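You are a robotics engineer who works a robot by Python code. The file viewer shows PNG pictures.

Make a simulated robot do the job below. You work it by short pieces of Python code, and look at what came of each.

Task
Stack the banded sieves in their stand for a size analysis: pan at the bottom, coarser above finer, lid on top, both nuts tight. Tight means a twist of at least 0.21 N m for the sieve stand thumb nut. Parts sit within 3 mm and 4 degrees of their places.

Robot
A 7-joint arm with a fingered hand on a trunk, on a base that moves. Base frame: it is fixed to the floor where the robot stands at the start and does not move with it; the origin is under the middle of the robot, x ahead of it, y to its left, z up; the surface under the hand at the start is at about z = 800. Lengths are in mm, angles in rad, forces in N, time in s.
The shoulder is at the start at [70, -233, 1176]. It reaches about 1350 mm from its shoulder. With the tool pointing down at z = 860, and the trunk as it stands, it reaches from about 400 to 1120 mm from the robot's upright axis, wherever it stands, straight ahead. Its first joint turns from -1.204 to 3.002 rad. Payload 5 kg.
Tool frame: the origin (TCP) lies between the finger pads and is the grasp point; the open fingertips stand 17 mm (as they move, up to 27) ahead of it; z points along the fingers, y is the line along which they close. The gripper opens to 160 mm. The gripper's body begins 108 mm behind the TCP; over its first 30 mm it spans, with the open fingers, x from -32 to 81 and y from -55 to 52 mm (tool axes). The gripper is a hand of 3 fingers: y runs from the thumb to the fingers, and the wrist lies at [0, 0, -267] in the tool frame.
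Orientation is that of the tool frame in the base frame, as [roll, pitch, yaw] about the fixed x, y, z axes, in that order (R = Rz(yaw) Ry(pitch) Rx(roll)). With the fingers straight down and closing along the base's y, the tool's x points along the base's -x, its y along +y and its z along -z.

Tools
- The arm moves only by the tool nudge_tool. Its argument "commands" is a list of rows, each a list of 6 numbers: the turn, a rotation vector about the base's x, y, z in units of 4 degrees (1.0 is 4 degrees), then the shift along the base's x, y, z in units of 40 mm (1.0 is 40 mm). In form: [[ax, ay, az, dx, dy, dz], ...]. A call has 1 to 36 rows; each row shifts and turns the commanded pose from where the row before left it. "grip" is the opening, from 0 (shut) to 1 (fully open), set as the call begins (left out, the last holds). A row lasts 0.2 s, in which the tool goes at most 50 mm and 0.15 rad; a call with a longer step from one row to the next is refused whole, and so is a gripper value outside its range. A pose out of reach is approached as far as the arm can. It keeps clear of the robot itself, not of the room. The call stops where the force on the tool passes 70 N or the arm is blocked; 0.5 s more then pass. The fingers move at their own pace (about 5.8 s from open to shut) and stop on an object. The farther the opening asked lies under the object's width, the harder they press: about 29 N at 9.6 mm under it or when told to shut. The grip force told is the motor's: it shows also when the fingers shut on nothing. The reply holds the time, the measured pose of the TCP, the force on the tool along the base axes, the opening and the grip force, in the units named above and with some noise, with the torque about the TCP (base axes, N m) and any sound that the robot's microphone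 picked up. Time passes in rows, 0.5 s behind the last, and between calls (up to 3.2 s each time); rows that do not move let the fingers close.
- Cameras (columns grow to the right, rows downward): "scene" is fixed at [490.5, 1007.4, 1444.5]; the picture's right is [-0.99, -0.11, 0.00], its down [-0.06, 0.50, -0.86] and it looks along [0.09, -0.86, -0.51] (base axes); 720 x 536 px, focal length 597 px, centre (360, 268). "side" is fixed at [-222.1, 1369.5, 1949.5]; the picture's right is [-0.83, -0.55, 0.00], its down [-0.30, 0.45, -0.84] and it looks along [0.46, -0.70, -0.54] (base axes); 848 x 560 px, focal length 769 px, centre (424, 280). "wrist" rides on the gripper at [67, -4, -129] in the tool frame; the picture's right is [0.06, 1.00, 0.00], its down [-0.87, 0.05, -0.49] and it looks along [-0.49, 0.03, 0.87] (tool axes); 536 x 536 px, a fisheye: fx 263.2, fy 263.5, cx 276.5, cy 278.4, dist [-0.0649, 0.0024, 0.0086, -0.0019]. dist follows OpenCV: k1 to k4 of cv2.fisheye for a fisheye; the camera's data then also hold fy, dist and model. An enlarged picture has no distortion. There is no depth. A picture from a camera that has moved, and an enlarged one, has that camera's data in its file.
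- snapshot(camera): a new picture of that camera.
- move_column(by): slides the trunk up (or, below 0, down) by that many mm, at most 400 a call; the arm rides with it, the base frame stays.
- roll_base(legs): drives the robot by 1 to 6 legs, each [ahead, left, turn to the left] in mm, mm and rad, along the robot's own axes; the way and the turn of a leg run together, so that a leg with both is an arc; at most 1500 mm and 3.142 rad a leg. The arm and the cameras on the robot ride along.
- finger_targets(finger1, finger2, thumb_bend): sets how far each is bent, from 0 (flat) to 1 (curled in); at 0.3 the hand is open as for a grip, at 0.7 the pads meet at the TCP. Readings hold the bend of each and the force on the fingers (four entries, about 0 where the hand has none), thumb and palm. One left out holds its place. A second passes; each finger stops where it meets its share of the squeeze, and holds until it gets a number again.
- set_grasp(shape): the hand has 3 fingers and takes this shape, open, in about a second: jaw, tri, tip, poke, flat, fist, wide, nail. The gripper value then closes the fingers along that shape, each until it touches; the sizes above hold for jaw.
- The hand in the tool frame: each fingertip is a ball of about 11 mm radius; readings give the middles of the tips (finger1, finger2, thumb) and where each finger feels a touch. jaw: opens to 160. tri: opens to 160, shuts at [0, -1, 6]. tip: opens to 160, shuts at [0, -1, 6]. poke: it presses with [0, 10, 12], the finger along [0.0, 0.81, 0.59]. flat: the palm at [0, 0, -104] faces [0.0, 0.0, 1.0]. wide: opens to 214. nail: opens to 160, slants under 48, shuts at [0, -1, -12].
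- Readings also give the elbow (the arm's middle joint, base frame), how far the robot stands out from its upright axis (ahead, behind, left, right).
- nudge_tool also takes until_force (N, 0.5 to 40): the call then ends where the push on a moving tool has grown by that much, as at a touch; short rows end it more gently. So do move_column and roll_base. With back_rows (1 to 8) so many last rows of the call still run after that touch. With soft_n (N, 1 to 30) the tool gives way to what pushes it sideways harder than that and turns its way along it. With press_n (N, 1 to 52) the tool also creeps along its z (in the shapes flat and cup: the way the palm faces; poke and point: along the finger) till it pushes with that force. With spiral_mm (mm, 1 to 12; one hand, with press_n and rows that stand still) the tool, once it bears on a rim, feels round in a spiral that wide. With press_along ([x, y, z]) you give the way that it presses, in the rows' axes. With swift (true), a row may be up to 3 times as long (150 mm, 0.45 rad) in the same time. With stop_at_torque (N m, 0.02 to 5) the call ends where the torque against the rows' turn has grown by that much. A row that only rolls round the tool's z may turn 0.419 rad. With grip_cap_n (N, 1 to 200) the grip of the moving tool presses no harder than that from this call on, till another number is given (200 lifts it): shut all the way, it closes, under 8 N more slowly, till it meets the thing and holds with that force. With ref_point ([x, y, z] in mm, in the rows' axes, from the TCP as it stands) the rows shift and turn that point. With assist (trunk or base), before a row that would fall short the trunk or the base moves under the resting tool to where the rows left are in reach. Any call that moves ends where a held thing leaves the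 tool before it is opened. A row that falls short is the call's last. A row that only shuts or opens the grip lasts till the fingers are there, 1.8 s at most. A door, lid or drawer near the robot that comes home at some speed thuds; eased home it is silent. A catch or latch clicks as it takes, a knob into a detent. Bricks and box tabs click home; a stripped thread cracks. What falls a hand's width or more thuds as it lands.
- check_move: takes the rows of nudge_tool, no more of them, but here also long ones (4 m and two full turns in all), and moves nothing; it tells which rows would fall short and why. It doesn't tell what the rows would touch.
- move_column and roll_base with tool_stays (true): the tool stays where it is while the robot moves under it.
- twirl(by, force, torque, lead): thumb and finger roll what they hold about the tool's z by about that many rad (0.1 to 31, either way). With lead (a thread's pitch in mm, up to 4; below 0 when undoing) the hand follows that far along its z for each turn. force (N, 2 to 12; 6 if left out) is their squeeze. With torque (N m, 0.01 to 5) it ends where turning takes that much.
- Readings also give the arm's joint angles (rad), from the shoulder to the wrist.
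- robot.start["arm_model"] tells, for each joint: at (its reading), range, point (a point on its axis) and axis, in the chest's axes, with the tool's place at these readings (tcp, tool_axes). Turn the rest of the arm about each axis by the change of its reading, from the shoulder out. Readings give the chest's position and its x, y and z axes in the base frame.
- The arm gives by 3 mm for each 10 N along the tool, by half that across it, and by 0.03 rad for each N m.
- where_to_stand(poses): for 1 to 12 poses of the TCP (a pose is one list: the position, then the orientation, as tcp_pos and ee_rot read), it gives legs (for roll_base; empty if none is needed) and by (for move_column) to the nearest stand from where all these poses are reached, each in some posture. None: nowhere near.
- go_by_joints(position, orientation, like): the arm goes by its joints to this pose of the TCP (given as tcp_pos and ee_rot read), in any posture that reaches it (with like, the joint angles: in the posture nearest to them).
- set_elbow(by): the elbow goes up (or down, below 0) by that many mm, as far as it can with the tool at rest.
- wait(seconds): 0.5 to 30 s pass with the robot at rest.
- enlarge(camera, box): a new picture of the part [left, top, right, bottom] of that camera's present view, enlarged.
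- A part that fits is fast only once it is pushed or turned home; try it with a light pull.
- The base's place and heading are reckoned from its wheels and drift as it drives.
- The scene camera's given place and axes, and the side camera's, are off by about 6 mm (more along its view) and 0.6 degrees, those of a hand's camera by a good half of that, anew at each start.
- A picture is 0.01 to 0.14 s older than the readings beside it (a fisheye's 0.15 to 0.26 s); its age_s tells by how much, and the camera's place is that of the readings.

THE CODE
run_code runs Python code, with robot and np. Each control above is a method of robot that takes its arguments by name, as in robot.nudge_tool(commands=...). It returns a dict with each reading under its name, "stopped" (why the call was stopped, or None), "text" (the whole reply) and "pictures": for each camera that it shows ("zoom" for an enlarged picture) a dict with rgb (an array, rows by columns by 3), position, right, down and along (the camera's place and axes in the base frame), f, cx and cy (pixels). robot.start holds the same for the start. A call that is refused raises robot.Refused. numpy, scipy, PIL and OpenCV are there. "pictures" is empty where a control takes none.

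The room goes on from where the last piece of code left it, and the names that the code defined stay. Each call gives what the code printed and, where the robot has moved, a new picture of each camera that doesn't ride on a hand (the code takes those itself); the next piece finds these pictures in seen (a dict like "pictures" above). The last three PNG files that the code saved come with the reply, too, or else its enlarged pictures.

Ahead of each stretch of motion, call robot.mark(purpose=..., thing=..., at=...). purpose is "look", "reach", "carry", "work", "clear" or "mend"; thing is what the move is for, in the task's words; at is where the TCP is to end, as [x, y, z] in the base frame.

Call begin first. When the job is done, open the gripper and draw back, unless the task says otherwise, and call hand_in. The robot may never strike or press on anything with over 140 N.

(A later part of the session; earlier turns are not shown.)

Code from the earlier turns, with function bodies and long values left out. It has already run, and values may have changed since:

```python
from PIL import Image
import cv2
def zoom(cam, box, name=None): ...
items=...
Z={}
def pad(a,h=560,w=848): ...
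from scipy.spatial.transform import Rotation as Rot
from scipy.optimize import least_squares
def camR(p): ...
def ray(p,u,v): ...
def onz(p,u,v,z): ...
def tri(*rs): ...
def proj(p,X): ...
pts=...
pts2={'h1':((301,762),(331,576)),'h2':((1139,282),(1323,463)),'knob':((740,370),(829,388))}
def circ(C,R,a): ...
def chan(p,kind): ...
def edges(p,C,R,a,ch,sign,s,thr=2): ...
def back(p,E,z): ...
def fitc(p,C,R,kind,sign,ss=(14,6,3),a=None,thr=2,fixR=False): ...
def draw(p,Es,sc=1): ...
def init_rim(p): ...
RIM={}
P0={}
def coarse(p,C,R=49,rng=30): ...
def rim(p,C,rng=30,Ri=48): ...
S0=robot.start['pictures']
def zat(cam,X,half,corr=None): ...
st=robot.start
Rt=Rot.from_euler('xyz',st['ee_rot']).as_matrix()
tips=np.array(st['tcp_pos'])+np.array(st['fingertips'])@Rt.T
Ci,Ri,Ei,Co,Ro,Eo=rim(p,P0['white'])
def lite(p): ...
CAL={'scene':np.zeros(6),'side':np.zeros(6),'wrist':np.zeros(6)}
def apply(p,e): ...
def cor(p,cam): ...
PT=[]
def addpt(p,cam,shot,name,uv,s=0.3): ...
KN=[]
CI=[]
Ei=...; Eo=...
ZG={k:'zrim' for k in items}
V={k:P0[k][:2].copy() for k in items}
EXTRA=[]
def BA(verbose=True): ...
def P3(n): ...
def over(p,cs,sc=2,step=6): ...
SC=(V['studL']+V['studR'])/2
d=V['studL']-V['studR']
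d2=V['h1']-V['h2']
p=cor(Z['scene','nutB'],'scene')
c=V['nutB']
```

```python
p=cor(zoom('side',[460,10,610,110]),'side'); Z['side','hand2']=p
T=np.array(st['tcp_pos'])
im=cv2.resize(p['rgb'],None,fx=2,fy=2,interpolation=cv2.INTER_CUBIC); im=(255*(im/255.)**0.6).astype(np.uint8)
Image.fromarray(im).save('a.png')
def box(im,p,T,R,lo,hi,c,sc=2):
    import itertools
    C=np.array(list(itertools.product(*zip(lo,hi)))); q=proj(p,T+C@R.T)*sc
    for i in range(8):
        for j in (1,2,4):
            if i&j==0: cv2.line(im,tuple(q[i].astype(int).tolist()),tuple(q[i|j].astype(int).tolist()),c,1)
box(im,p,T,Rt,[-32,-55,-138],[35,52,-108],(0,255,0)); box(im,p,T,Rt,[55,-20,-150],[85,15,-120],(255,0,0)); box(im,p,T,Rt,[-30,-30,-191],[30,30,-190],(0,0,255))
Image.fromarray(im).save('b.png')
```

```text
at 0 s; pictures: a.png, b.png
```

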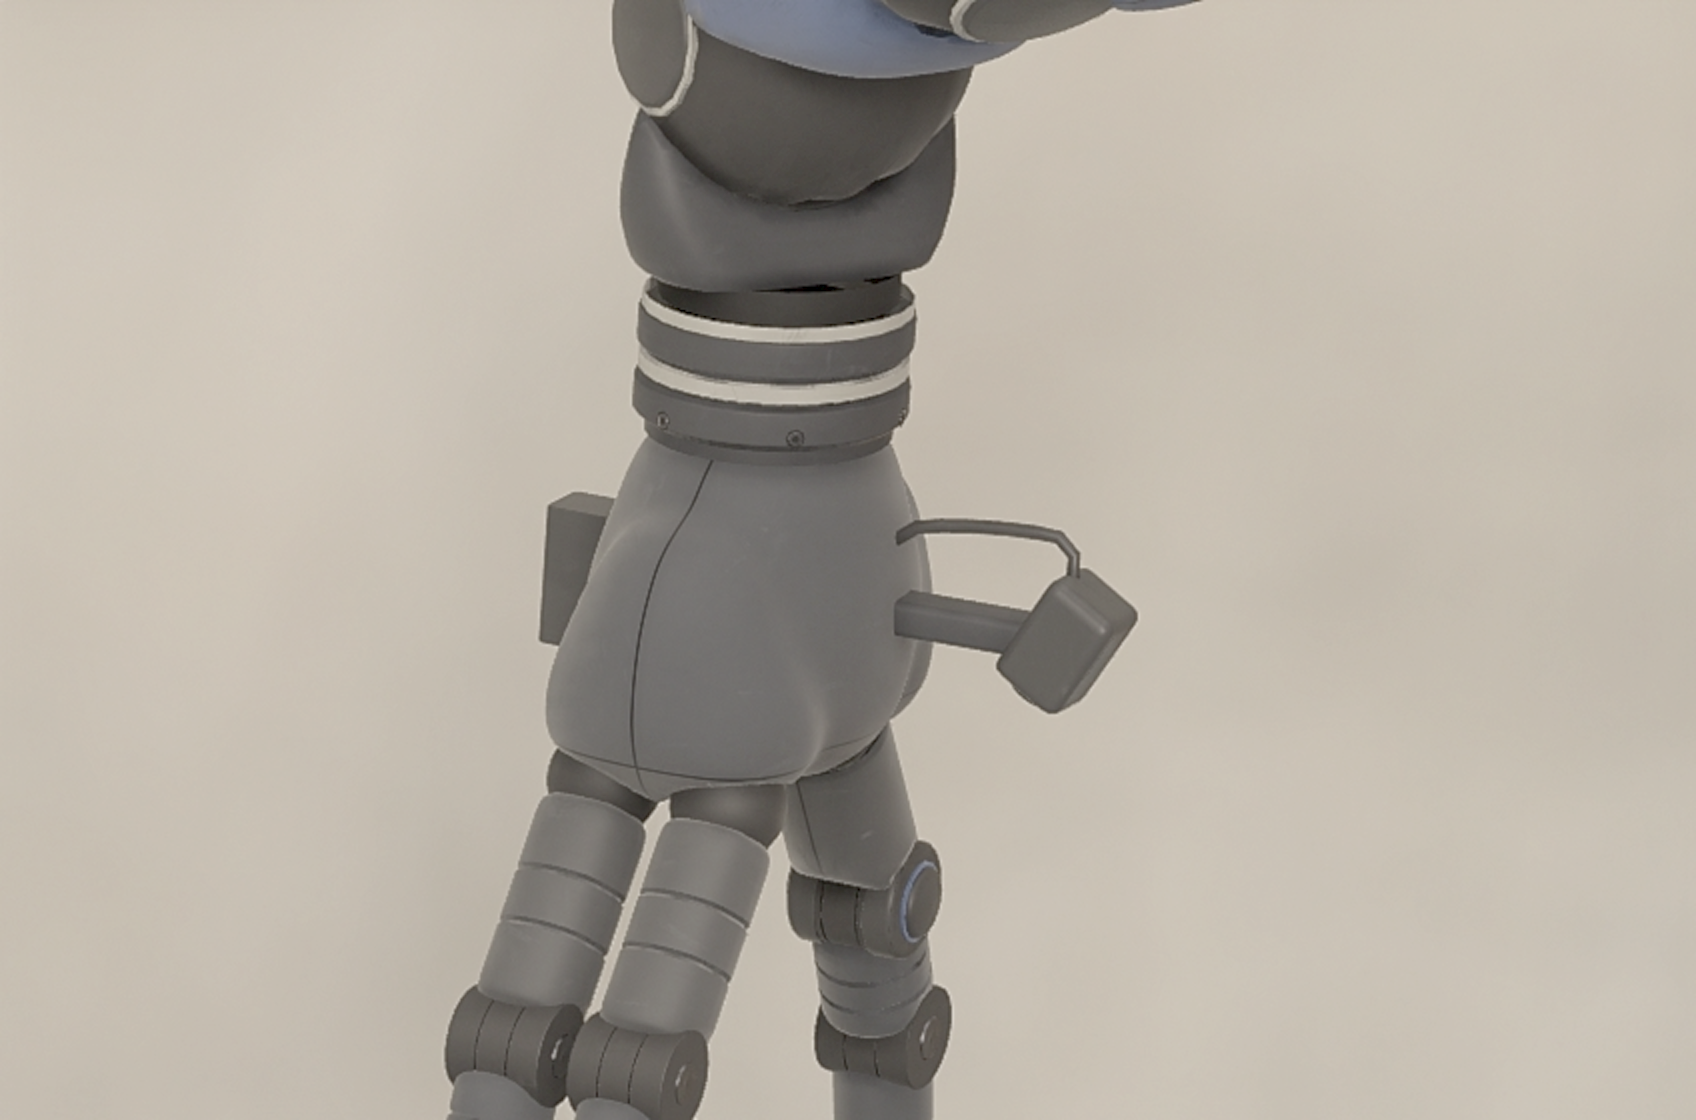

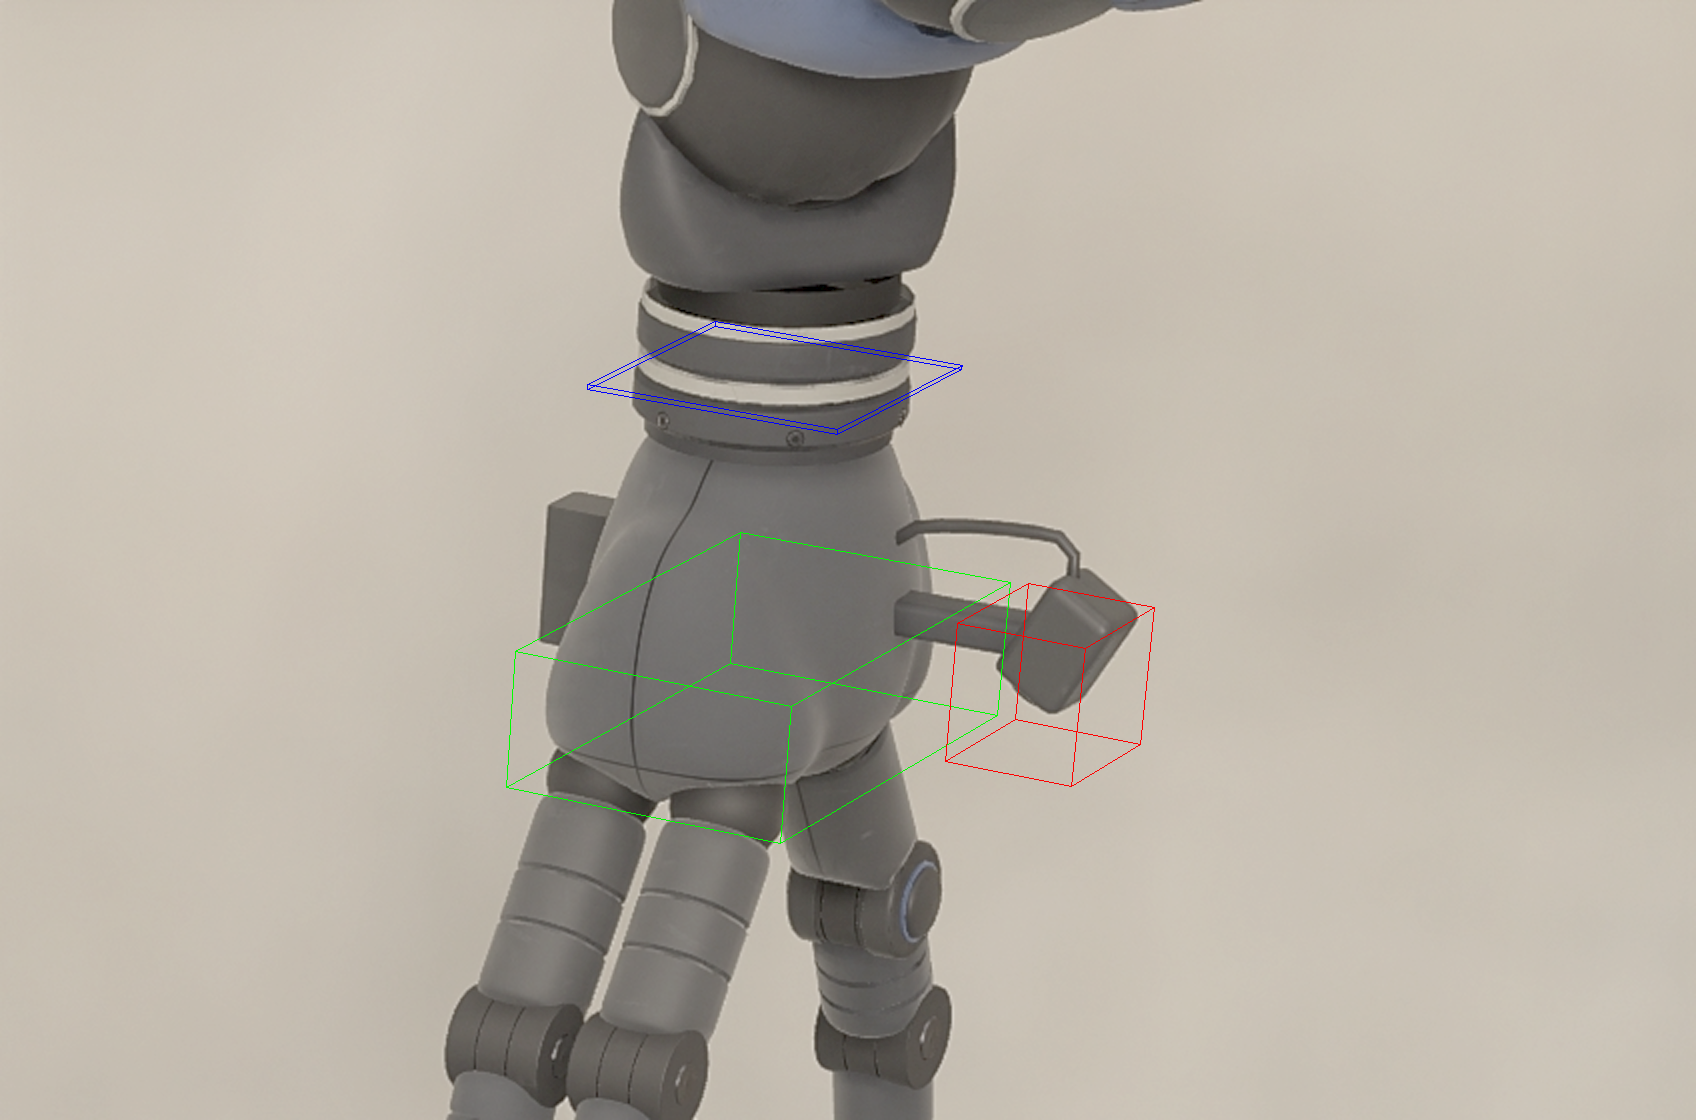

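```python
ps=cor(S0['scene'],'scene')
for uv in [(0,480),(347,167),(569,196),(500,535)]: print(onz(ps,*uv,800))
def Rdown(yaw): return Rot.from_euler('xyz',[np.pi,0,np.radians(yaw)])
def pose(x,y,z,yaw): return [float(x),float(y),float(z),np.pi,0.0,float(np.radians((yaw+180)%360-180))]
for k in list(items)+['nutA','nutB','knob']:
    for yaw in (220,105):
        r=robot.where_to_stand(poses=[pose(*V[k],825,yaw),pose(*V[k],900,yaw)]); print(k,yaw,r['text'])
for yaw in (220,105):
    r=robot.where_to_stand(poses=[pose(*SC,835,yaw),pose(*SC,1070,yaw)]); print('stand',yaw,r['text'])
r=robot.where_to_stand(poses=[pose(*V[k],825,220) for k in list(items)+['nutA','nutB','knob']]+[pose(*SC,835,220),pose(*SC,1070,220)]); print(r['text'])
```

```text
[1031.88  518.1   800.  ]
[ 709.85 -676.24  800.  ]
[  92.31 -510.09  800.  ]
[375.24 537.33 800.  ]
red 220 legs: []
by: 0.0
red 105 legs: []
by: 0.0
purple 220 legs: []
by: 0.0
purple 105 legs: []
by: 0.0
white 220 legs: [[-150.0, 150.0, 0.0]]
by: 0.0
white 105 legs: [[-150.0, 150.0, 0.0]]
by: 0.0
yellow 220 legs: []
by: 0.0
yellow 105 legs: []
by: 0.0
blue 220 legs: []
by: 0.0
blue 105 legs: []
by: 0.0
green 220 legs: [[0.0, 75.0, 0.0]]
by: 0.0
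green 105 legs: [[0.0, 75.0, 0.0]]
by: 0.0
pan 220 legs: [[150.0, 75.0, 0.0]]
by: 0.0
pan 105 legs: [[150.0, 75.0, 0.0]]
by: 0.0
nutA 220 legs: [[150.0, 150.0, 0.0]]
by: 0.0
nutA 105 legs: [[150.0, 150.0, 0.0]]
by: 0.0
nutB 220 legs: []
by: 0.0
nutB 105 legs: []
by: 0.0
knob 220 legs: []
by: 0.0
knob 105 legs: [[0.0, 0.0, 0.262]]
by: 0.0
stand 220 legs: []
by: 0.0
stand 105 legs: []
by: 0.0
legs: [[0.0, 375.0, 0.0]]
by: 0.0
at 0 s; pictures: scene, side
```

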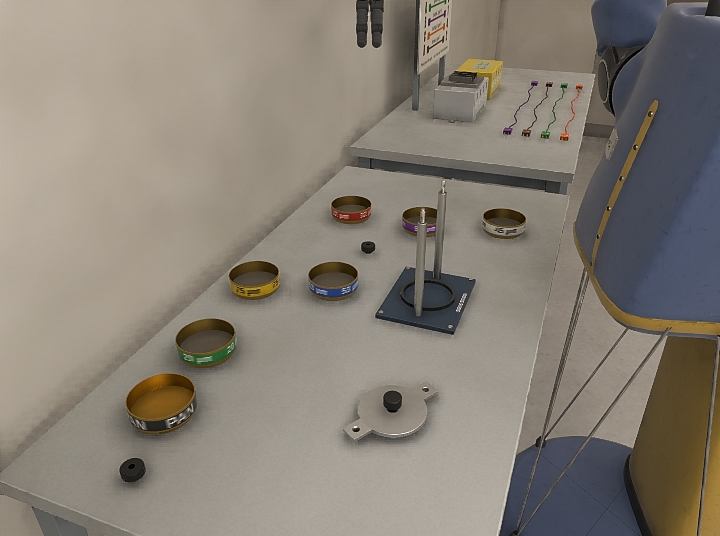

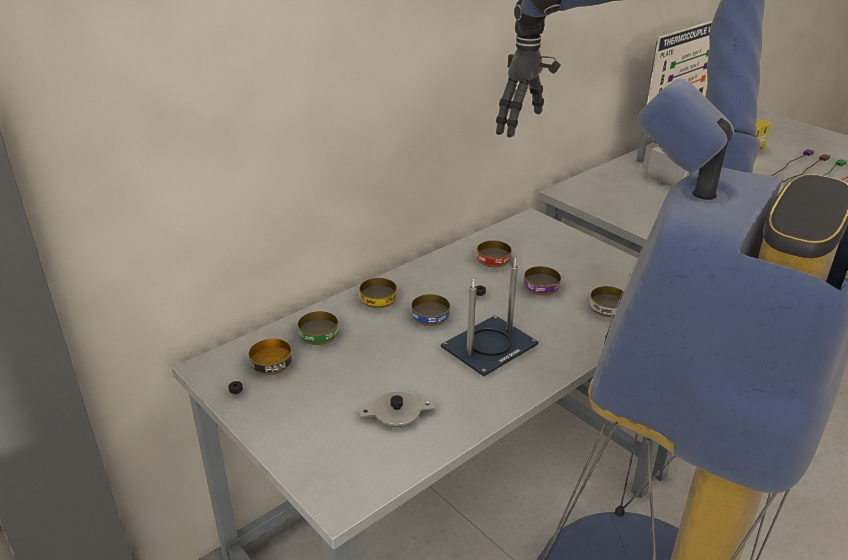

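```python
import time
AM=robot.start['arm_model']; q0=np.array(AM['at']); RNG=np.array(AM['range']); JP=np.array(AM['point']); JA=np.array(AM['axis']); JA/=np.linalg.norm(JA,axis=1)[:,None]
def rodr(a,t):
    K=np.array([[0,-a[2],a[1]],[a[2],0,-a[0]],[-a[1],a[0],0]]); return np.eye(3)+np.sin(t)*K+(1-np.cos(t))*K@K
def FK(q):
    R=np.eye(3);t=np.zeros(3);P=[];A=[]
    for i in range(7):
        P.append(R@JP[i]+t);A.append(R@JA[i]);Ri=rodr(JA[i],q[i]-q0[i]); t=t+R@(JP[i]-Ri@JP[i]);R=R@Ri
    return R@np.array(AM['tcp'])+t,R@np.array(AM['tool_axes']).T,np.array(P),np.array(A)
print(FK(np.zeros(7)))
def rel(b,x,y,z,yaw):
    c,s=np.cos(np.radians(b[2])),np.sin(np.radians(b[2])); dx,dy=x-b[0],y-b[1]
    return pose(c*dx+s*dy,-s*dx+c*dy,z,yaw-b[2])
t0=time.time()
allp=[(*V[k],822,220) for k in ['pan','red','white','purple','nutA','knob']]+[(*SC,835,220),(*SC,1080,220),(*V['studL'],1040,220),(*V['studR'],1040,220),(*V['white'],950,220)]
for b in [(0,375,0),(0,300,0),(50,300,0),(50,375,0),(50,450,0),(0,450,0),(75,400,0),(50,250,0),(0,300,10),(0,250,15),(50,450,-15)]:
    print(b,robot.where_to_stand(poses=[rel(b,*p) for p in allp])['text'].replace('\n',' '),round(time.time()-t0))
```

```text
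(array([   70.5 ,  -233.79, -1344.9 ]), array([[ 0.,  1.,  0.],
       [ 1., -0., -0.],
       [-0.,  0., -1.]]), array([[   66.8 ,  -140.4 ,     1.3 ],
       [   66.79,  -228.4 ,     1.7 ],
       [   67.19,  -229.08,  -166.7 ],
       [  106.  ,  -230.65,  -559.78],
       [   69.5 ,  -232.34,  -984.02],
       [   69.72,  -232.79, -1078.19],
       [   69.86,  -232.91, -1133.2 ]]), array([[ 0., -1.,  0.],
       [-1., -0., -0.],
       [ 0., -0., -1.],
       [-0., -1.,  0.],
       [-1.,  0., -0.],
       [-0., -1.,  0.],
       [ 0., -0., -1.]]))
(0, 375, 0) legs: [] by: 0.0 0
(0, 300, 0) legs: [[0.0, 75.0, 0.0]] by: 0.0 0
(50, 300, 0) legs: [[-75.0, 75.0, 0.0]] by: 0.0 1
(50, 375, 0) legs: [[-75.0, 75.0, 0.0]] by: 0.0 1
(50, 450, 0) legs: [[-75.0, 0.0, 0.0]] by: 0.0 1
(0, 450, 0) legs: [] by: 0.0 1
(75, 400, 0) legs: [[-75.0, 0.0, 0.0]] by: 0.0 1
(50, 250, 0) legs: [[-75.0, 75.0, 0.0]] by: 0.0 1
(0, 300, 10) legs: [[0.0, 150.0, 0.0]] by: 0.0 1
(0, 250, 15) legs: [[0.0, 150.0, 0.0]] by: 0.0 2
(50, 450, -15) legs: [] by: 0.0 2
at 0 s; pictures: scene, side
```

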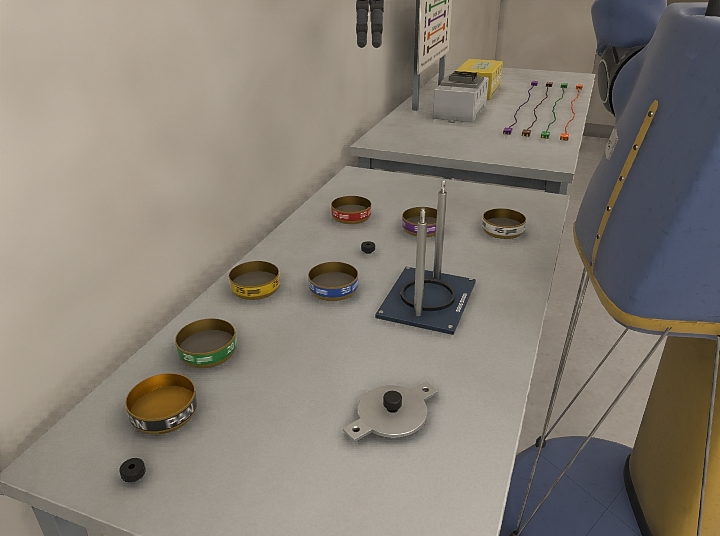

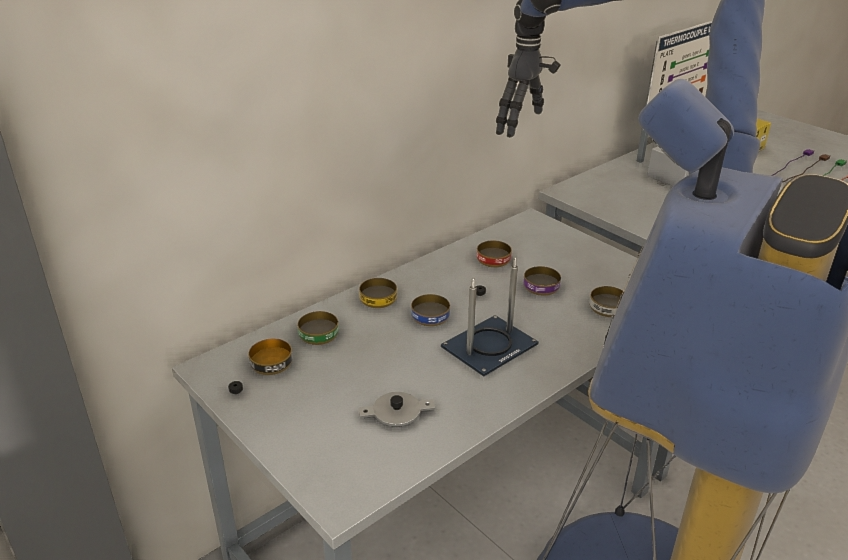

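```python
SH=np.array([66.8,-228.4,1.7])
def swivel(P):
    n=P[5]-SH;n/=np.linalg.norm(n);dn=np.array([0,0,-1.])+n*n[2];dn/=np.linalg.norm(dn);rt=np.cross(dn,n);e=P[3]-SH
    return np.arctan2(e@rt,e@dn)
def IK(pos,R,sw,qi):
    def f(q):
        t,Rq,P,A=FK(q); return np.r_[(t-pos)/100,Rot.from_matrix(Rq@R.T).as_rotvec()*3,(swivel(P)-sw+np.pi)%(2*np.pi)-np.pi]
    o=least_squares(f,qi,max_nfev=40); return o.x,o.cost<1e-6
print('now swivel',np.degrees(swivel(FK(q0)[2])))
tg={'pan':(*V['pan'],822),'nutA':(*V['nutA'],822),'white':(*V['white'],822),'whiteH':(*V['white'],950),'red':(*V['red'],822),'knob':(*V['knob'],835),'SClo':(*SC,835),'SChi':(*SC,1070),'studR':(*V['studR'],1040)}
for b,h in [((0,400,0),0),((0,400,0),200),((0,400,0),350)]:
    print(b,h)
    for k,X in tg.items():
        p=rel(b,*X,220); pos=np.array(p[:3])-[2,-4.5,1175+h]; R=Rot.from_euler('xyz',p[3:]).as_matrix(); s=''
        for sw in (60,90,120):
            q,ok=IK(pos,R,np.radians(sw),np.array([1.0,0.6,-1.2,1.6,0.8,-0.5,0]))
            s+=f' |{sw} {ok and np.all((q>RNG[:,0])&(q<RNG[:,1]))} {np.round(q,1)} ez{FK(q)[2][3][2]+1175+h:.0f}'
        print(k,s)
```

```text
now swivel 139.6100415996722
(0, 400, 0) 0
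pan  |60 False [ 1.2  0.2 -0.8  1.2 -2.1 -0.5  0.4] ez1007 |90 False [ 1.5  0.3 -1.3  1.3 -1.7 -0.1  0.3] ez1124 |120 True [ 1.8  0.3 -1.9  1.4 -1.3  0.2  0.4] ez1275
nutA  |60 False [ 1.2 -0.  -0.9  1.1 -2.1 -0.6  0.4] ez1021 |90 False [ 1.5  0.1 -1.3  1.2 -1.7 -0.2  0.4] ez1124 |120 True [ 1.7  0.1 -1.9  1.3 -1.3  0.2  0.5] ez1262
white  |60 False [-0.5  1.  -2.5  4.3 -1.3 -3.6 -0.6] ez903 |90 False [-1.1  1.3 -2.4  4.4 -1.9 -3.4 -0.6] ez1108 |120 False [ 0.8  1.9  2.1  4.3  1.2 -6.4 -3.7] ez1332
whiteH  |60 False [ 2.5  2.  -1.8  2.2 -2.3  0.1 -0.4] ez1030 |90 False [ 1.5  2.  -1.2  2.3 -1.8  0.2 -0.4] ez1208 |120 False [ 3.5  1.2 -1.   4.4  4.  -3.  -0.6] ez1393
red  |60 False [ 0.7  1.  -0.2  1.4 -2.1 -0.5 -0.5] ez990 |90 False [ 1.1  1.3 -1.   1.5 -1.7 -0.1 -0.5] ez1123 |120 True [-0.9  1.9  0.6  1.6 -1.3  0.2 -0.4] ez1289
knob  |60 False [ 1.   0.5 -1.3  2.3  1.2 -2.7 -2. ] ez905 |90 False [ 1.5  0.5 -1.9  2.3  1.8 -2.8 -2. ] ez1116 |120 False [ 1.8  0.3 -2.4  2.3  2.3 -2.9 -2. ] ez1292
SClo  |60 False [ 0.3  1.  -0.5  2.5  1.2 -2.7 -2.6] ez894 |90 False [ 1.3  1.2 -1.7  2.5  1.8 -2.7 -2.6] ez1110 |120 False [ 2.   1.  -2.7  2.5  2.3 -2.8 -2.6] ez1285
SChi  |60 False [-1.5  2.3 -0.7  4.2  2.4 -0.4 -2.8] ez1159 |90 False [-1.   2.1 -1.5  4.2  1.9 -0.5 -2.9] ez1317 |120 False [-1.1  2.8 -0.2  3.3  3.1 -1.5 -2.6] ez1403
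studR  |60 False [ 0.7  1.3 -0.4  2.4  1.2 -3.2 -2.8] ez1056 |90 False [-0.8  1.8  1.4  2.4 -1.8  0.5  0.3] ez1288 |120 False [-1.1  2.7 -0.2  3.3  3.1 -1.4 -2.8] ez1356
(0, 400, 0) 200
pan  |60 False [ 1.   0.2 -0.9  1.1 -1.8 -0.8  0.1] ez1102 |90 False [ 1.2  0.3 -1.4  1.2 -1.5 -0.3  0.2] ez1209 |120 True [ 1.5  0.3 -2.   1.3 -1.2  0.1  0.4] ez1346
nutA  |60 False [ 1.  -0.  -0.9  1.  -1.8 -0.8  0.2] ez1117 |90 False [ 1.3  0.1 -1.4  1.1 -1.5 -0.3  0.2] ez1211 |120 True [ 1.5  0.1 -2.   1.2 -1.2  0.1  0.4] ez1335
white  |60 False [-0.4  0.8 -2.8  4.5 -1.6 -3.9 -0.8] ez1007 |90 False [ 2.3  2.1 -2.3  2.1 -1.6 -0.4 -0.6] ez1178 |120 True [ 1.5  1.9 -2.   2.1 -1.1 -0.2 -0.5] ez1380
whiteH  |60 False [-0.5  0.9 -2.6  4.4 -1.4 -3.7 -0.6] ez1064 |90 False [-0.8  1.2 -2.8  4.4 -1.9 -3.5 -0.7] ez1253 |120 False [-1.7  1.5 -2.2  4.5 -2.4 -3.3 -0.6] ez1413
red  |60 False [ 0.5  0.9 -0.   1.3 -1.9 -0.7 -0.7] ez1084 |90 False [ 0.6  1.2 -0.6  1.4 -1.5 -0.3 -0.7] ez1207 |120 True [ 1.5  1.3 -2.   1.4 -1.1  0.  -0.5] ez1359
knob  |60 False [ 0.7  0.5 -1.4  2.2  1.4 -2.4 -2.2] ez1008 |90 False [ 1.2  0.4 -2.   2.1  1.9 -2.5 -2.2] ez1170 |120 False [ 1.5  0.2 -2.5  2.1  2.4 -2.7 -2.1] ez1308
SClo  |60 False [ 0.   0.9 -0.6  2.3  1.3 -2.3 -2.8] ez999 |90 False [ 0.7  1.1 -1.5  2.3  1.9 -2.4 -2.8] ez1156 |120 True [ 1.6  1.1 -2.2  2.3 -1.1 -0.3  0.4] ez1376
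SChi  |60 False [ 0.4  1.  -0.5  2.5  1.2 -2.8 -2.6] ez1118 |90 False [ 1.4  1.2 -1.8  2.5  1.8 -2.8 -2.6] ez1341 |120 False [ 2.1  1.  -2.7  2.5  2.3 -2.8 -2.6] ez1522
studR  |60 False [ 0.1  1.1 -0.2  2.5  1.2 -2.8 -2.8] ez1099 |90 False [ 1.1  1.4 -1.6  2.4  1.8 -2.8 -2.8] ez1315 |120 False [ 2.1  1.1 -2.8  2.4  2.3 -2.8 -2.8] ez1492
(0, 400, 0) 350
pan  |60 False [ 0.9  0.1 -0.9  0.9 -1.5 -0.9 -0.2] ez1193 |90 True [ 1.1  0.2 -1.4  1.  -1.3 -0.4 -0. ] ez1280 |120 True [ 1.3  0.2 -2.   1.1 -1.1  0.   0.2] ez1389
nutA  |60 True [ 0.9 -0.  -0.9  0.8 -1.4 -0.9 -0.2] ez1209 |90 True [ 1.1  0.  -1.4  0.8 -1.3 -0.4  0. ] ez1282 |120 True [ 1.3 -0.  -2.   0.9 -1.1  0.   0.3] ez1376
white  |60 False [-0.5  0.6  0.3  1.8  1.7 -2.2 -4.1] ez1106 |90 True [-0.7  0.9  0.5  1.9 -1.4 -0.6 -0.9] ez1253 |120 False [ 2.1  1.9 -2.7  1.9 -1.  -0.4 -0.7] ez1420
whiteH  |60 False [-0.6  0.7  0.4  2.1  1.5 -2.4 -3.8] ez1149 |90 False [-0.8  1.   0.2  2.   2.  -2.5 -3.8] ez1302 |120 True [ 1.5  1.9 -2.1  2.1 -1.1 -0.3 -0.6] ez1513
red  |60 False [ 0.4  0.8  0.   1.1 -1.6 -0.8 -1. ] ez1175 |90 True [ 0.5  1.  -0.6  1.2 -1.3 -0.4 -0.9] ez1278 |120 False [-2.1  2.   1.5  1.2 -1.  -0.  -0.6] ez1402
knob  |60 False [ 0.6  0.5 -1.5  1.9  1.7 -2.2 -2.5] ez1107 |90 True [ 1.   0.5 -1.6  1.9 -1.4 -0.6  0.7] ez1255 |120 True [ 1.4  0.4 -2.2  2.  -1.  -0.4  0.8] ez1427
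SClo  |60 False [ 0.   0.7 -0.2  2.  -1.9 -0.8  0. ] ez1094 |90 True [ 0.3  1.  -0.8  2.1 -1.4 -0.6  0.1] ez1245 |120 True [ 1.2  1.1 -2.   2.1 -1.  -0.5  0.2] ez1416
SChi  |60 False [ 0.1  0.9 -0.5  2.4  1.3 -2.5 -2.7] ez1182 |90 False [ 0.9  1.2 -1.5  2.4  1.8 -2.5 -2.7] ez1366 |120 False [ 1.6  1.  -2.5  2.4  2.3 -2.6 -2.7] ez1519
studR  |60 False [ 0.2  0.8 -0.   2.3 -2.2 -0.4  0.2] ez1169 |90 False [ 0.4  1.2 -0.5  2.3 -1.7 -0.3  0.2] ez1352 |120 True [ 2.   1.3 -2.4  2.3 -1.2 -0.2  0.3] ez1572
at 0 s; pictures: none, as the robot has not moved
```

```python
def jac(q):
    t,R,P,A=FK(q); return t,R,np.vstack([np.cross(A,t-P).T/300,A.T]),P
def marg(q): return np.minimum(q-RNG[:,0],RNG[:,1]-q)
def track(q,pos,R,it=40):
    for i in range(it):
        t,Rq,J,P=jac(q); e=np.r_[(pos-t)/300,Rot.from_matrix(R@Rq.T).as_rotvec()]
        n=np.linalg.norm(e); e=e*min(1,0.25/max(n,1e-9))
        Jp=J.T@np.linalg.inv(J@J.T+1e-4*np.eye(6))
        g=np.exp(-(q-RNG[:,0])/0.2)-np.exp(-(RNG[:,1]-q)/0.2); g[1]-=np.exp(-(1.65-q[1])/0.2)
        dn=(np.eye(7)-Jp@J)@g*0.5; dn*=min(1,0.08/max(np.abs(dn).max(),1e-9))
        q=q+Jp@e+dn
    return q,n,P
tg['yellow']=(*V['yellow'],822)
out=[]
for b in [(0,400,0),(-50,400,0),(0,450,-10),(0,450,-20),(50,500,-20),(50,500,-30),(50,550,-30),(80,550,-25),(0,400,-15)]:
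  for h in (0,150,300):
    ms={}
    for k,X in tg.items():
        p=rel(b,*X,220); pos=np.array(p[:3])-[2,-4.5,1175+h]; R=Rot.from_euler('xyz',p[3:]).as_matrix()
        q,n,P=track(np.array([1.6,0.5,-2.0,1.6,-1.15,0,0.3]),pos,R,25); m=np.r_[marg(q),1.57-q[1]]; ms[k]=(m.min() if n<0.02 else -9,int(m.argmin()))
    k=min(ms,key=ms.get); print(b,h,k,np.round(ms[k],2),' '.join(f'{a}:{v[0]:.2f}' for a,v in ms.items()))
```

```text
(0, 400, 0) 0 whiteH [-0.47  7.  ] pan:0.37 nutA:0.38 white:-0.44 whiteH:-0.47 red:0.08 knob:0.18 SClo:0.04 SChi:0.01 studR:-0.12 yellow:0.27
(0, 400, 0) 150 whiteH [-0.44  7.  ] pan:0.39 nutA:0.38 white:-0.34 whiteH:-0.44 red:0.28 knob:0.28 SClo:0.15 SChi:0.03 studR:-0.02 yellow:0.35
(0, 400, 0) 300 whiteH [-0.32  7.  ] pan:0.41 nutA:0.39 white:-0.15 whiteH:-0.32 red:0.38 knob:0.40 SClo:0.35 SChi:0.08 studR:0.12 yellow:0.44
(-50, 400, 0) 0 whiteH [-0.39  7.  ] pan:0.35 nutA:0.35 white:-0.35 whiteH:-0.39 red:0.12 knob:0.28 SClo:0.15 SChi:0.05 studR:-0.05 yellow:0.28
(-50, 400, 0) 150 whiteH [-0.34  7.  ] pan:0.38 nutA:0.36 white:-0.26 whiteH:-0.34 red:0.29 knob:0.38 SClo:0.25 SChi:0.13 studR:0.04 yellow:0.35
(-50, 400, 0) 300 whiteH [-0.24  7.  ] pan:0.40 nutA:0.34 white:-0.09 whiteH:-0.24 red:0.47 knob:0.41 SClo:0.42 SChi:0.18 studR:0.18 yellow:0.44
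(0, 450, -10) 0 whiteH [-0.28  4.  ] pan:0.38 nutA:0.31 white:-0.21 whiteH:-0.28 red:0.18 knob:0.23 SClo:0.16 SChi:0.11 studR:0.03 yellow:0.31
(0, 450, -10) 150 whiteH [-0.2  7. ] pan:0.38 nutA:0.30 white:-0.13 whiteH:-0.20 red:0.32 knob:0.33 SClo:0.26 SChi:0.15 studR:0.11 yellow:0.37
(0, 450, -10) 300 whiteH [-0.12  7.  ] pan:0.39 nutA:0.26 white:0.01 whiteH:-0.12 red:0.46 knob:0.40 SClo:0.42 SChi:0.19 studR:0.22 yellow:0.43
(0, 450, -20) 0 whiteH [-0.21  4.  ] pan:0.25 nutA:0.09 white:-0.05 whiteH:-0.21 red:0.24 knob:0.33 SClo:0.25 SChi:0.24 studR:0.19 yellow:0.34
(0, 450, -20) 150 whiteH [-0.01  4.  ] pan:0.24 nutA:0.07 white:0.12 whiteH:-0.01 red:0.34 knob:0.42 SClo:0.34 SChi:0.24 studR:0.24 yellow:0.38
(0, 450, -20) 300 nutA [0.01 1.  ] pan:0.20 nutA:0.01 white:0.23 whiteH:0.13 red:0.44 knob:0.40 SClo:0.41 SChi:0.28 studR:0.30 yellow:0.42
(50, 500, -20) 0 whiteH [-0.38  4.  ] pan:0.38 nutA:0.23 white:-0.12 whiteH:-0.38 red:0.22 knob:0.19 SClo:0.19 SChi:0.17 studR:0.10 yellow:0.33
(50, 500, -20) 150 whiteH [-0.07  4.  ] pan:0.38 nutA:0.22 white:0.01 whiteH:-0.07 red:0.33 knob:0.29 SClo:0.29 SChi:0.18 studR:0.17 yellow:0.38
(50, 500, -20) 300 whiteH [0.03 7.  ] pan:0.35 nutA:0.19 white:0.14 whiteH:0.03 red:0.45 knob:0.40 SClo:0.41 SChi:0.22 studR:0.26 yellow:0.43
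(50, 500, -30) 0 whiteH [-0.03  4.  ] pan:0.18 nutA:0.03 white:0.09 whiteH:-0.03 red:0.26 knob:0.28 SClo:0.28 SChi:0.28 studR:0.23 yellow:0.36
(50, 500, -30) 150 nutA [0.01 1.  ] pan:0.17 nutA:0.01 white:0.27 whiteH:0.11 red:0.34 knob:0.38 SClo:0.36 SChi:0.27 studR:0.28 yellow:0.38
(50, 500, -30) 300 nutA [-0.02  1.  ] pan:0.13 nutA:-0.02 white:0.37 whiteH:0.29 red:0.42 knob:0.39 SClo:0.41 SChi:0.31 studR:0.32 yellow:0.41
(50, 550, -30) 0 whiteH [-0.03  4.  ] pan:0.24 nutA:0.09 white:0.09 whiteH:-0.03 red:0.24 knob:0.27 SClo:0.31 SChi:0.24 studR:0.19 yellow:0.34
(50, 550, -30) 150 nutA [0.08 1.  ] pan:0.23 nutA:0.08 white:0.28 whiteH:0.11 red:0.33 knob:0.37 SClo:0.35 SChi:0.29 studR:0.25 yellow:0.37
(50, 550, -30) 300 nutA [0.05 1.  ] pan:0.20 nutA:0.05 white:0.37 whiteH:0.30 red:0.42 knob:0.40 SClo:0.42 SChi:0.33 studR:0.31 yellow:0.41
(80, 550, -25) 0 whiteH [-0.25  4.  ] pan:0.38 nutA:0.23 white:-0.07 whiteH:-0.25 red:0.23 knob:0.16 SClo:0.24 SChi:0.16 studR:0.10 yellow:0.34
(80, 550, -25) 150 whiteH [-0.03  4.  ] pan:0.37 nutA:0.22 white:0.10 whiteH:-0.03 red:0.33 knob:0.26 SClo:0.32 SChi:0.22 studR:0.17 yellow:0.38
(80, 550, -25) 300 whiteH [0.11 7.  ] pan:0.35 nutA:0.20 white:0.21 whiteH:0.11 red:0.44 knob:0.39 SClo:0.42 SChi:0.27 studR:0.26 yellow:0.43
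(0, 400, -15) 0 whiteH [-0.38  4.  ] pan:0.30 nutA:0.12 white:-0.11 whiteH:-0.38 red:0.23 knob:0.32 SClo:0.17 SChi:0.22 studR:0.17 yellow:0.34
(0, 400, -15) 150 whiteH [-0.07  4.  ] pan:0.29 nutA:0.11 white:0.01 whiteH:-0.07 red:0.33 knob:0.41 SClo:0.27 SChi:0.15 studR:0.17 yellow:0.38
(0, 400, -15) 300 whiteH [0.02 7.  ] pan:0.25 nutA:0.05 white:0.14 whiteH:0.02 red:0.45 knob:0.40 SClo:0.41 SChi:0.20 studR:0.23 yellow:0.42
at 0 s; pictures: none, as the robot has not moved
```

```python
for b,h in [((50,520,-22),300),((50,500,-20),300),((80,550,-25),300),((30,480,-17),300),((0,450,-10),300),((50,500,-20),200)]:
    bad=[]
    for k,X in tg.items():
        for yaw in (220,):
            r=robot.where_to_stand(poses=[rel(b,X[0],X[1],X[2]-h,yaw),rel(b,X[0],X[1],X[2]-h+50,yaw)])
            if r['legs'] is None or len(r['legs']) or r['by']: bad.append((k,r['legs'],r['by']))
    print(b,h,bad)
def rows_between(p0,R0,p1,R1,n):
    rv=np.degrees((R1*R0.inv()).as_rotvec())/4/n; d=(np.array(p1)-p0)/40/n
    return [list(map(float,np.r_[rv,d]))]*n
b,h=(50,500,-20),300
p=rel(b,*V['pan'],950-h,220); print(p)
print(robot.check_move(commands=rows_between(np.array(st['tcp_pos']),Rot.from_euler('xyz',st['ee_rot']),p[:3],Rot.from_euler('xyz',p[3:]),25))['text'])
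```

```text
(50, 520, -22) 300 [('pan', [[75.0, 0.0, 0.0]], 0.0), ('nutA', [[75.0, 75.0, 0.0]], 0.0), ('red', [[75.0, -75.0, 0.0]], 0.0), ('yellow', [[75.0, 0.0, 0.0]], 0.0)]
(50, 500, -20) 300 [('pan', [[75.0, 0.0, 0.0]], 0.0), ('nutA', [[75.0, 75.0, 0.0]], 0.0), ('red', [[75.0, -75.0, 0.0]], 0.0), ('yellow', [], -100.0)]
(80, 550, -25) 300 [('pan', [], -100.0), ('nutA', [[75.0, 0.0, 0.0]], 0.0), ('red', [[150.0, 0.0, 0.0]], 0.0), ('yellow', [], -100.0)]
(30, 480, -17) 300 [('pan', [[75.0, 0.0, 0.0]], 0.0), ('nutA', [[75.0, 75.0, 0.0]], 0.0), ('red', [[75.0, 0.0, 0.0]], 0.0), ('yellow', [], -100.0)]
(0, 450, -10) 300 [('pan', [[75.0, 0.0, 0.0]], 0.0), ('nutA', [[75.0, 75.0, 0.0]], 0.0), ('red', [[75.0, 0.0, 0.0]], 0.0), ('yellow', [], -100.0)]
(50, 500, -20) 200 [('pan', [], -100.0), ('nutA', [[0.0, 75.0, 0.0]], 0.0), ('red', [[75.0, 0.0, 0.0]], 0.0)]
[804.6612929168218, 159.14626309991854, 650.0, 3.141592653589793, 0.0, -2.0943951023931953]
would fall short: row 12, 13, 14, 15, 16, 17, 18, 19, 20, 21, 22, 23, 24, 25 (row 12: joint 1, 2, 5 at its end (1 is at the shoulder); short by 22.0 mm and 0.035 rad; another posture of the arm reaches the last pose; with assist the robot looks for a place from which the rows are in reach)
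fingertips at the last pose, as now bent (base frame): [[717.0, 192.0, 644.0], [732.0, 218.0, 644.0], [882.0, 114.0, 646.0]]
at 0 s; pictures: scene, side
```

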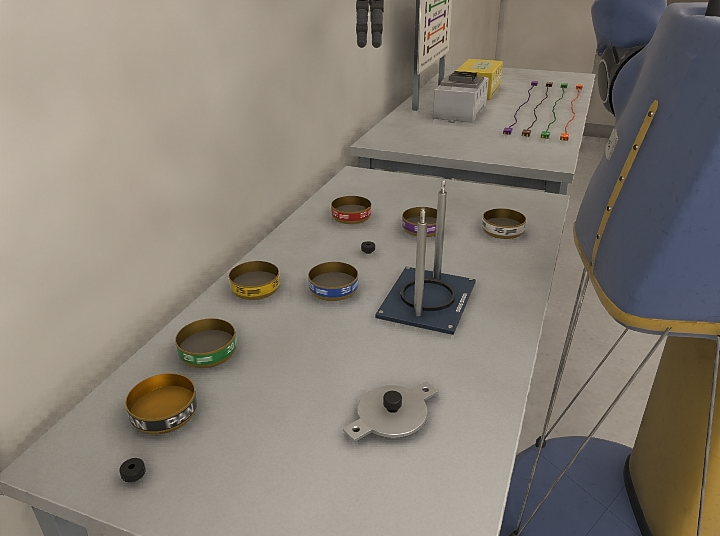

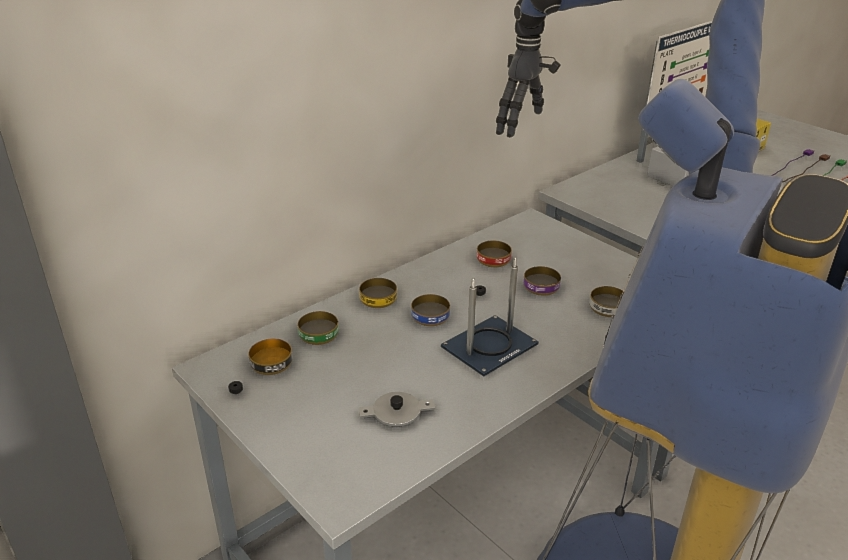

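```python
for k in ('pan','nutA','red','white','whiteH','SChi','knob'):
    X=tg[k]; b,h=(50,500,-20),200
    p=rel(b,X[0],X[1],X[2]-h,220)
    print(k,robot.check_move(commands=rows_between(np.array(st['tcp_pos']),Rot.from_euler('xyz',st['ee_rot']),p[:3],Rot.from_euler('xyz',p[3:]),10))['text'].split('\n')[0])
for b,h in [((80,500,-20),200),((80,480,-20),200),((100,500,-22),200),((100,520,-25),200),((50,480,-20),100),((80,500,-22),150),((100,520,-25),250),((120,520,-25),250)]:
    bad=[];ms={}
    for k,X in tg.items():
        r=robot.where_to_stand(poses=[rel(b,X[0],X[1],X[2]-h,220)])
        if r['legs'] is None or len(r['legs']) or r['by']: bad.append((k,r['legs'],r['by']))
        p=rel(b,*X,220); pos=np.array(p[:3])-[2,-4.5,1175+h]; R=Rot.from_euler('xyz',p[3:]).as_matrix()
        q,n,P=track(np.array([1.6,0.5,-2.0,1.6,-1.15,0,0.3]),pos,R,25); m=np.r_[marg(q),1.57-q[1]]; ms[k]=(m.min() if n<0.02 else -9,int(m.argmin()))
    print(b,h,bad,' '.join(f'{a}:{v[0]:.2f}/{v[1]}' for a,v in ms.items()))
```

```text
pan would fall short: row 5, 6, 7, 8, 9, 10 (row 5: joint 1, 2, 5 at its end (1 is at the shoulder); short by 41.0 mm and 0.052 rad; another posture of the arm reaches the last pose; with assist the robot looks for a place from which the rows are in reach)
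nutA would fall short: row 4, 5, 6, 7, 8, 9, 10 (row 4: joint 1, 2, 5 at its end (1 is at the shoulder); short by 9.0 mm and 0.017 rad; another posture of the arm reaches the last pose; with assist the robot looks for a place from which the rows are in reach)
red would fall short: row 10 (row 10: joint 1, 2 at its end (1 is at the shoulder); short by 45.0 mm and 0.07 rad; another posture of the arm reaches the last pose; with assist the robot looks for a place from which the rows are in reach)
white every row is in reach
whiteH every row is in reach
SChi every row is in reach
knob would fall short: row 7, 8, 9, 10 (row 7: joint 1, 2 at its end (1 is at the shoulder); short by 36.0 mm and 0.052 rad; another posture of the arm reaches the last pose; with assist the robot looks for a place from which the rows are in reach)
(80, 500, -20) 200 [('red', [], -100.0)] pan:0.39/4 nutA:0.24/1 white:-0.00/7 whiteH:-0.07/7 red:0.37/4 knob:0.29/3 SClo:0.29/3 SChi:0.12/3 studR:0.17/4 yellow:0.40/4
(80, 480, -20) 200 [('nutA', [], -100.0)] pan:0.38/1 nutA:0.21/1 white:-0.00/7 whiteH:-0.08/7 red:0.37/4 knob:0.30/3 SClo:0.27/3 SChi:0.10/3 studR:0.15/3 yellow:0.40/4
(100, 500, -22) 200 [('red', [], -100.0)] pan:0.39/1 nutA:0.22/1 white:0.01/7 whiteH:-0.06/7 red:0.37/4 knob:0.26/3 SClo:0.27/3 SChi:0.10/3 studR:0.16/3 yellow:0.40/4
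(100, 520, -25) 200 [('red', [[75.0, 0.0, 0.0]], 0.0)] pan:0.35/1 nutA:0.19/1 white:0.09/7 whiteH:0.02/7 red:0.37/4 knob:0.28/3 SClo:0.32/3 SChi:0.15/3 studR:0.20/4 yellow:0.40/4
(50, 480, -20) 100 [('nutA', [], -100.0)] pan:0.35/1 nutA:0.19/1 white:-0.01/7 whiteH:-0.17/4 red:0.30/4 knob:0.26/3 SClo:0.23/3 SChi:0.17/3 studR:0.16/4 yellow:0.37/4
(80, 500, -22) 150 [('red', [], -100.0)] pan:0.37/1 nutA:0.21/1 white:0.01/7 whiteH:-0.07/4 red:0.33/4 knob:0.25/3 SClo:0.25/3 SChi:0.14/3 studR:0.17/4 yellow:0.38/4
(100, 520, -25) 250 [('nutA', [], -100.0), ('red', [[75.0, 0.0, 0.0]], 0.0)] pan:0.35/1 nutA:0.19/1 white:0.13/7 whiteH:0.04/7 red:0.41/4 knob:0.35/3 SClo:0.37/4 SChi:0.17/3 studR:0.23/4 yellow:0.41/4
(120, 520, -25) 250 [('red', [[75.0, 0.0, 0.0]], 0.0)] pan:0.37/1 nutA:0.21/1 white:0.09/7 whiteH:-0.00/7 red:0.41/4 knob:0.31/3 SClo:0.35/3 SChi:0.13/3 studR:0.20/3 yellow:0.41/4
at 0 s; pictures: scene, side
```

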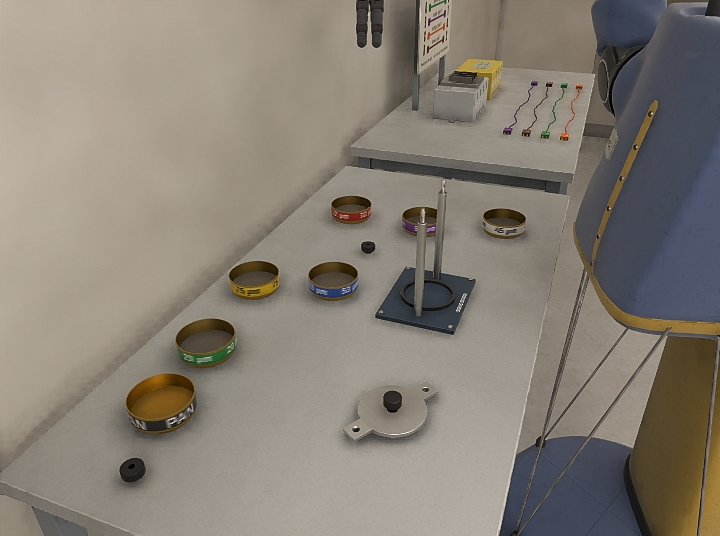

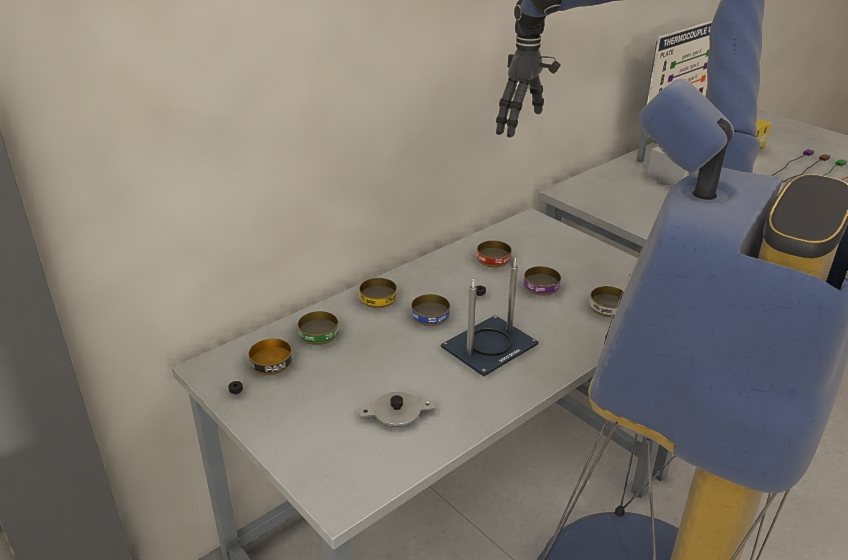

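```python
def show(r,keys=('stopped','t','tcp_pos','ee_rot','force','torque','finger_gap','gripper_force','finger forces','fingertips','joint angles')):
    print(r['text'])
robot.mark(purpose='reach',thing='pan',at=[860,374,825])
r=robot.roll_base(legs=[[-32,498,float(np.radians(-22))]]); show(r)
if not r['stopped']:
    r=robot.move_column(by=230,tool_stays=True); show(r)
last=r
def chest(r): return np.array(r['chest position']),np.array(r['chest axes']).T
cp,cR=chest(r)
tgt=np.array([835,368,985.]); 
qg,n,P=track(np.array([1.6,0.5,-2.0,1.6,-1.15,0,0.3]),cR.T@(tgt-cp),cR.T@Rdown(220).as_matrix(),40); print(qg,n)
qa=np.array(r['joint angles'])
for s in np.linspace(0,1,11):
    t,R,P,A=FK(qa+(qg-qa)*s); print(round(s,1),cp+cR@t,(cR@R)[:,2],cp+cR@P[3])
```

```text
t: 3.4
tcp_pos: [498.1, -50.7, 1235.1]
ee_rot: [3.142, -0.001, 2.763]
force: [-0.3, 0.0, -0.4]
torque: [0.0, -0.02, -0.01]
finger_gap: 159.9
gripper_force: 0.0
shape: jaw
bend: [0.3, 0.3, 0.3]
finger forces: [0.0, 0.0, 0.1, 0.0, 0.0, 0.0]
fingertips: [[15.2, 89.7, 5.9], [-15.3, 90.0, 6.0], [-0.1, -92.3, 5.1]]
joint angles: [-0.18, 2.564, 0.475, 1.99, -1.145, 0.906, 0.976]
elbow: [44.7, -67.6, 1640.8]
trunk travel left (down, up): [-566.0, 374.0]
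robot x, y, heading: [65.1, 492.1, -0.382]
stands out: [669.0, 280.0, 280.0, 629.0]
chest position: [66.3, 485.6, 1175.3]
chest axes: [[0.9293, -0.3693, -0.0027], [0.3693, 0.9293, 0.0037], [0.0011, -0.0045, 1.0]]
t: 7.1
tcp_pos: [498.7, -51.0, 1234.6]
ee_rot: [3.14, -0.001, 2.763]
force: [-0.1, 0.4, -0.1]
torque: [0.05, -0.02, 0.01]
finger_gap: 159.9
gripper_force: 0.1
shape: jaw
bend: [0.3, 0.3, 0.3]
finger forces: [0.1, 0.0, 0.0, 0.0, 0.1, 0.0]
fingertips: [[15.2, 89.7, 5.9], [-15.3, 90.0, 6.0], [-0.1, -92.3, 5.1]]
joint angles: [-0.443, 2.436, 0.454, 2.201, -0.955, 0.499, 1.189]
elbow: [116.7, -158.4, 1784.5]
trunk travel left (down, up): [-796.0, 144.0]
robot x, y, heading: [65.0, 491.8, -0.382]
stands out: [666.0, 280.0, 280.0, 690.0]
chest position: [66.0, 485.0, 1403.1]
chest axes: [[0.9293, -0.3693, -0.0033], [0.3693, 0.9293, 0.0044], [0.0014, -0.0053, 1.0]]
[ 1.83 -0.01 -2.1   1.49 -1.06  0.3   0.44] 1.1991790768845027e-05
0.0 [ 496.88  -45.33 1237.46] [-0. -0. -1.] [ 117.07 -159.56 1784.71]
0.1 [ 454.94 -162.72 1245.91] [ 0.16  0.09 -0.98] [ -23.62 -212.39 1720.18]
0.2 [ 420.52 -226.12 1199.24] [ 0.3   0.21 -0.93] [-116.64 -251.39 1607.59]
0.3 [ 428.81 -227.69 1117.7 ] [ 0.41  0.36 -0.84] [-143.51 -278.35 1471.53]
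0.4 [ 488.01 -168.24 1036.13] [ 0.44  0.52 -0.74] [ -99.74 -292.71 1342.16]
0.5 [577.91 -57.93 982.49] [ 0.39  0.66 -0.64] [   4.37 -291.33 1247.71]
0.6 [665.23  82.64 962.94] [ 0.26  0.75 -0.61] [ 146.59 -269.44 1207.62]
0.7 [725.72 223.62 962.99] [ 0.09  0.75 -0.66] [ 298.41 -222.25 1228.29]
0.8 [759.09 331.81 963.9 ] [-0.05  0.62 -0.78] [ 431.8  -146.77 1302.22]
0.9 [787.02 381.72 963.33] [-0.09  0.36 -0.93] [ 525.18  -43.33 1410.69]
1.0 [835.   367.99 984.95] [ 0.  0. -1.] [ 567.29   83.76 1528.59]
at 7 s; pictures: scene, side
```

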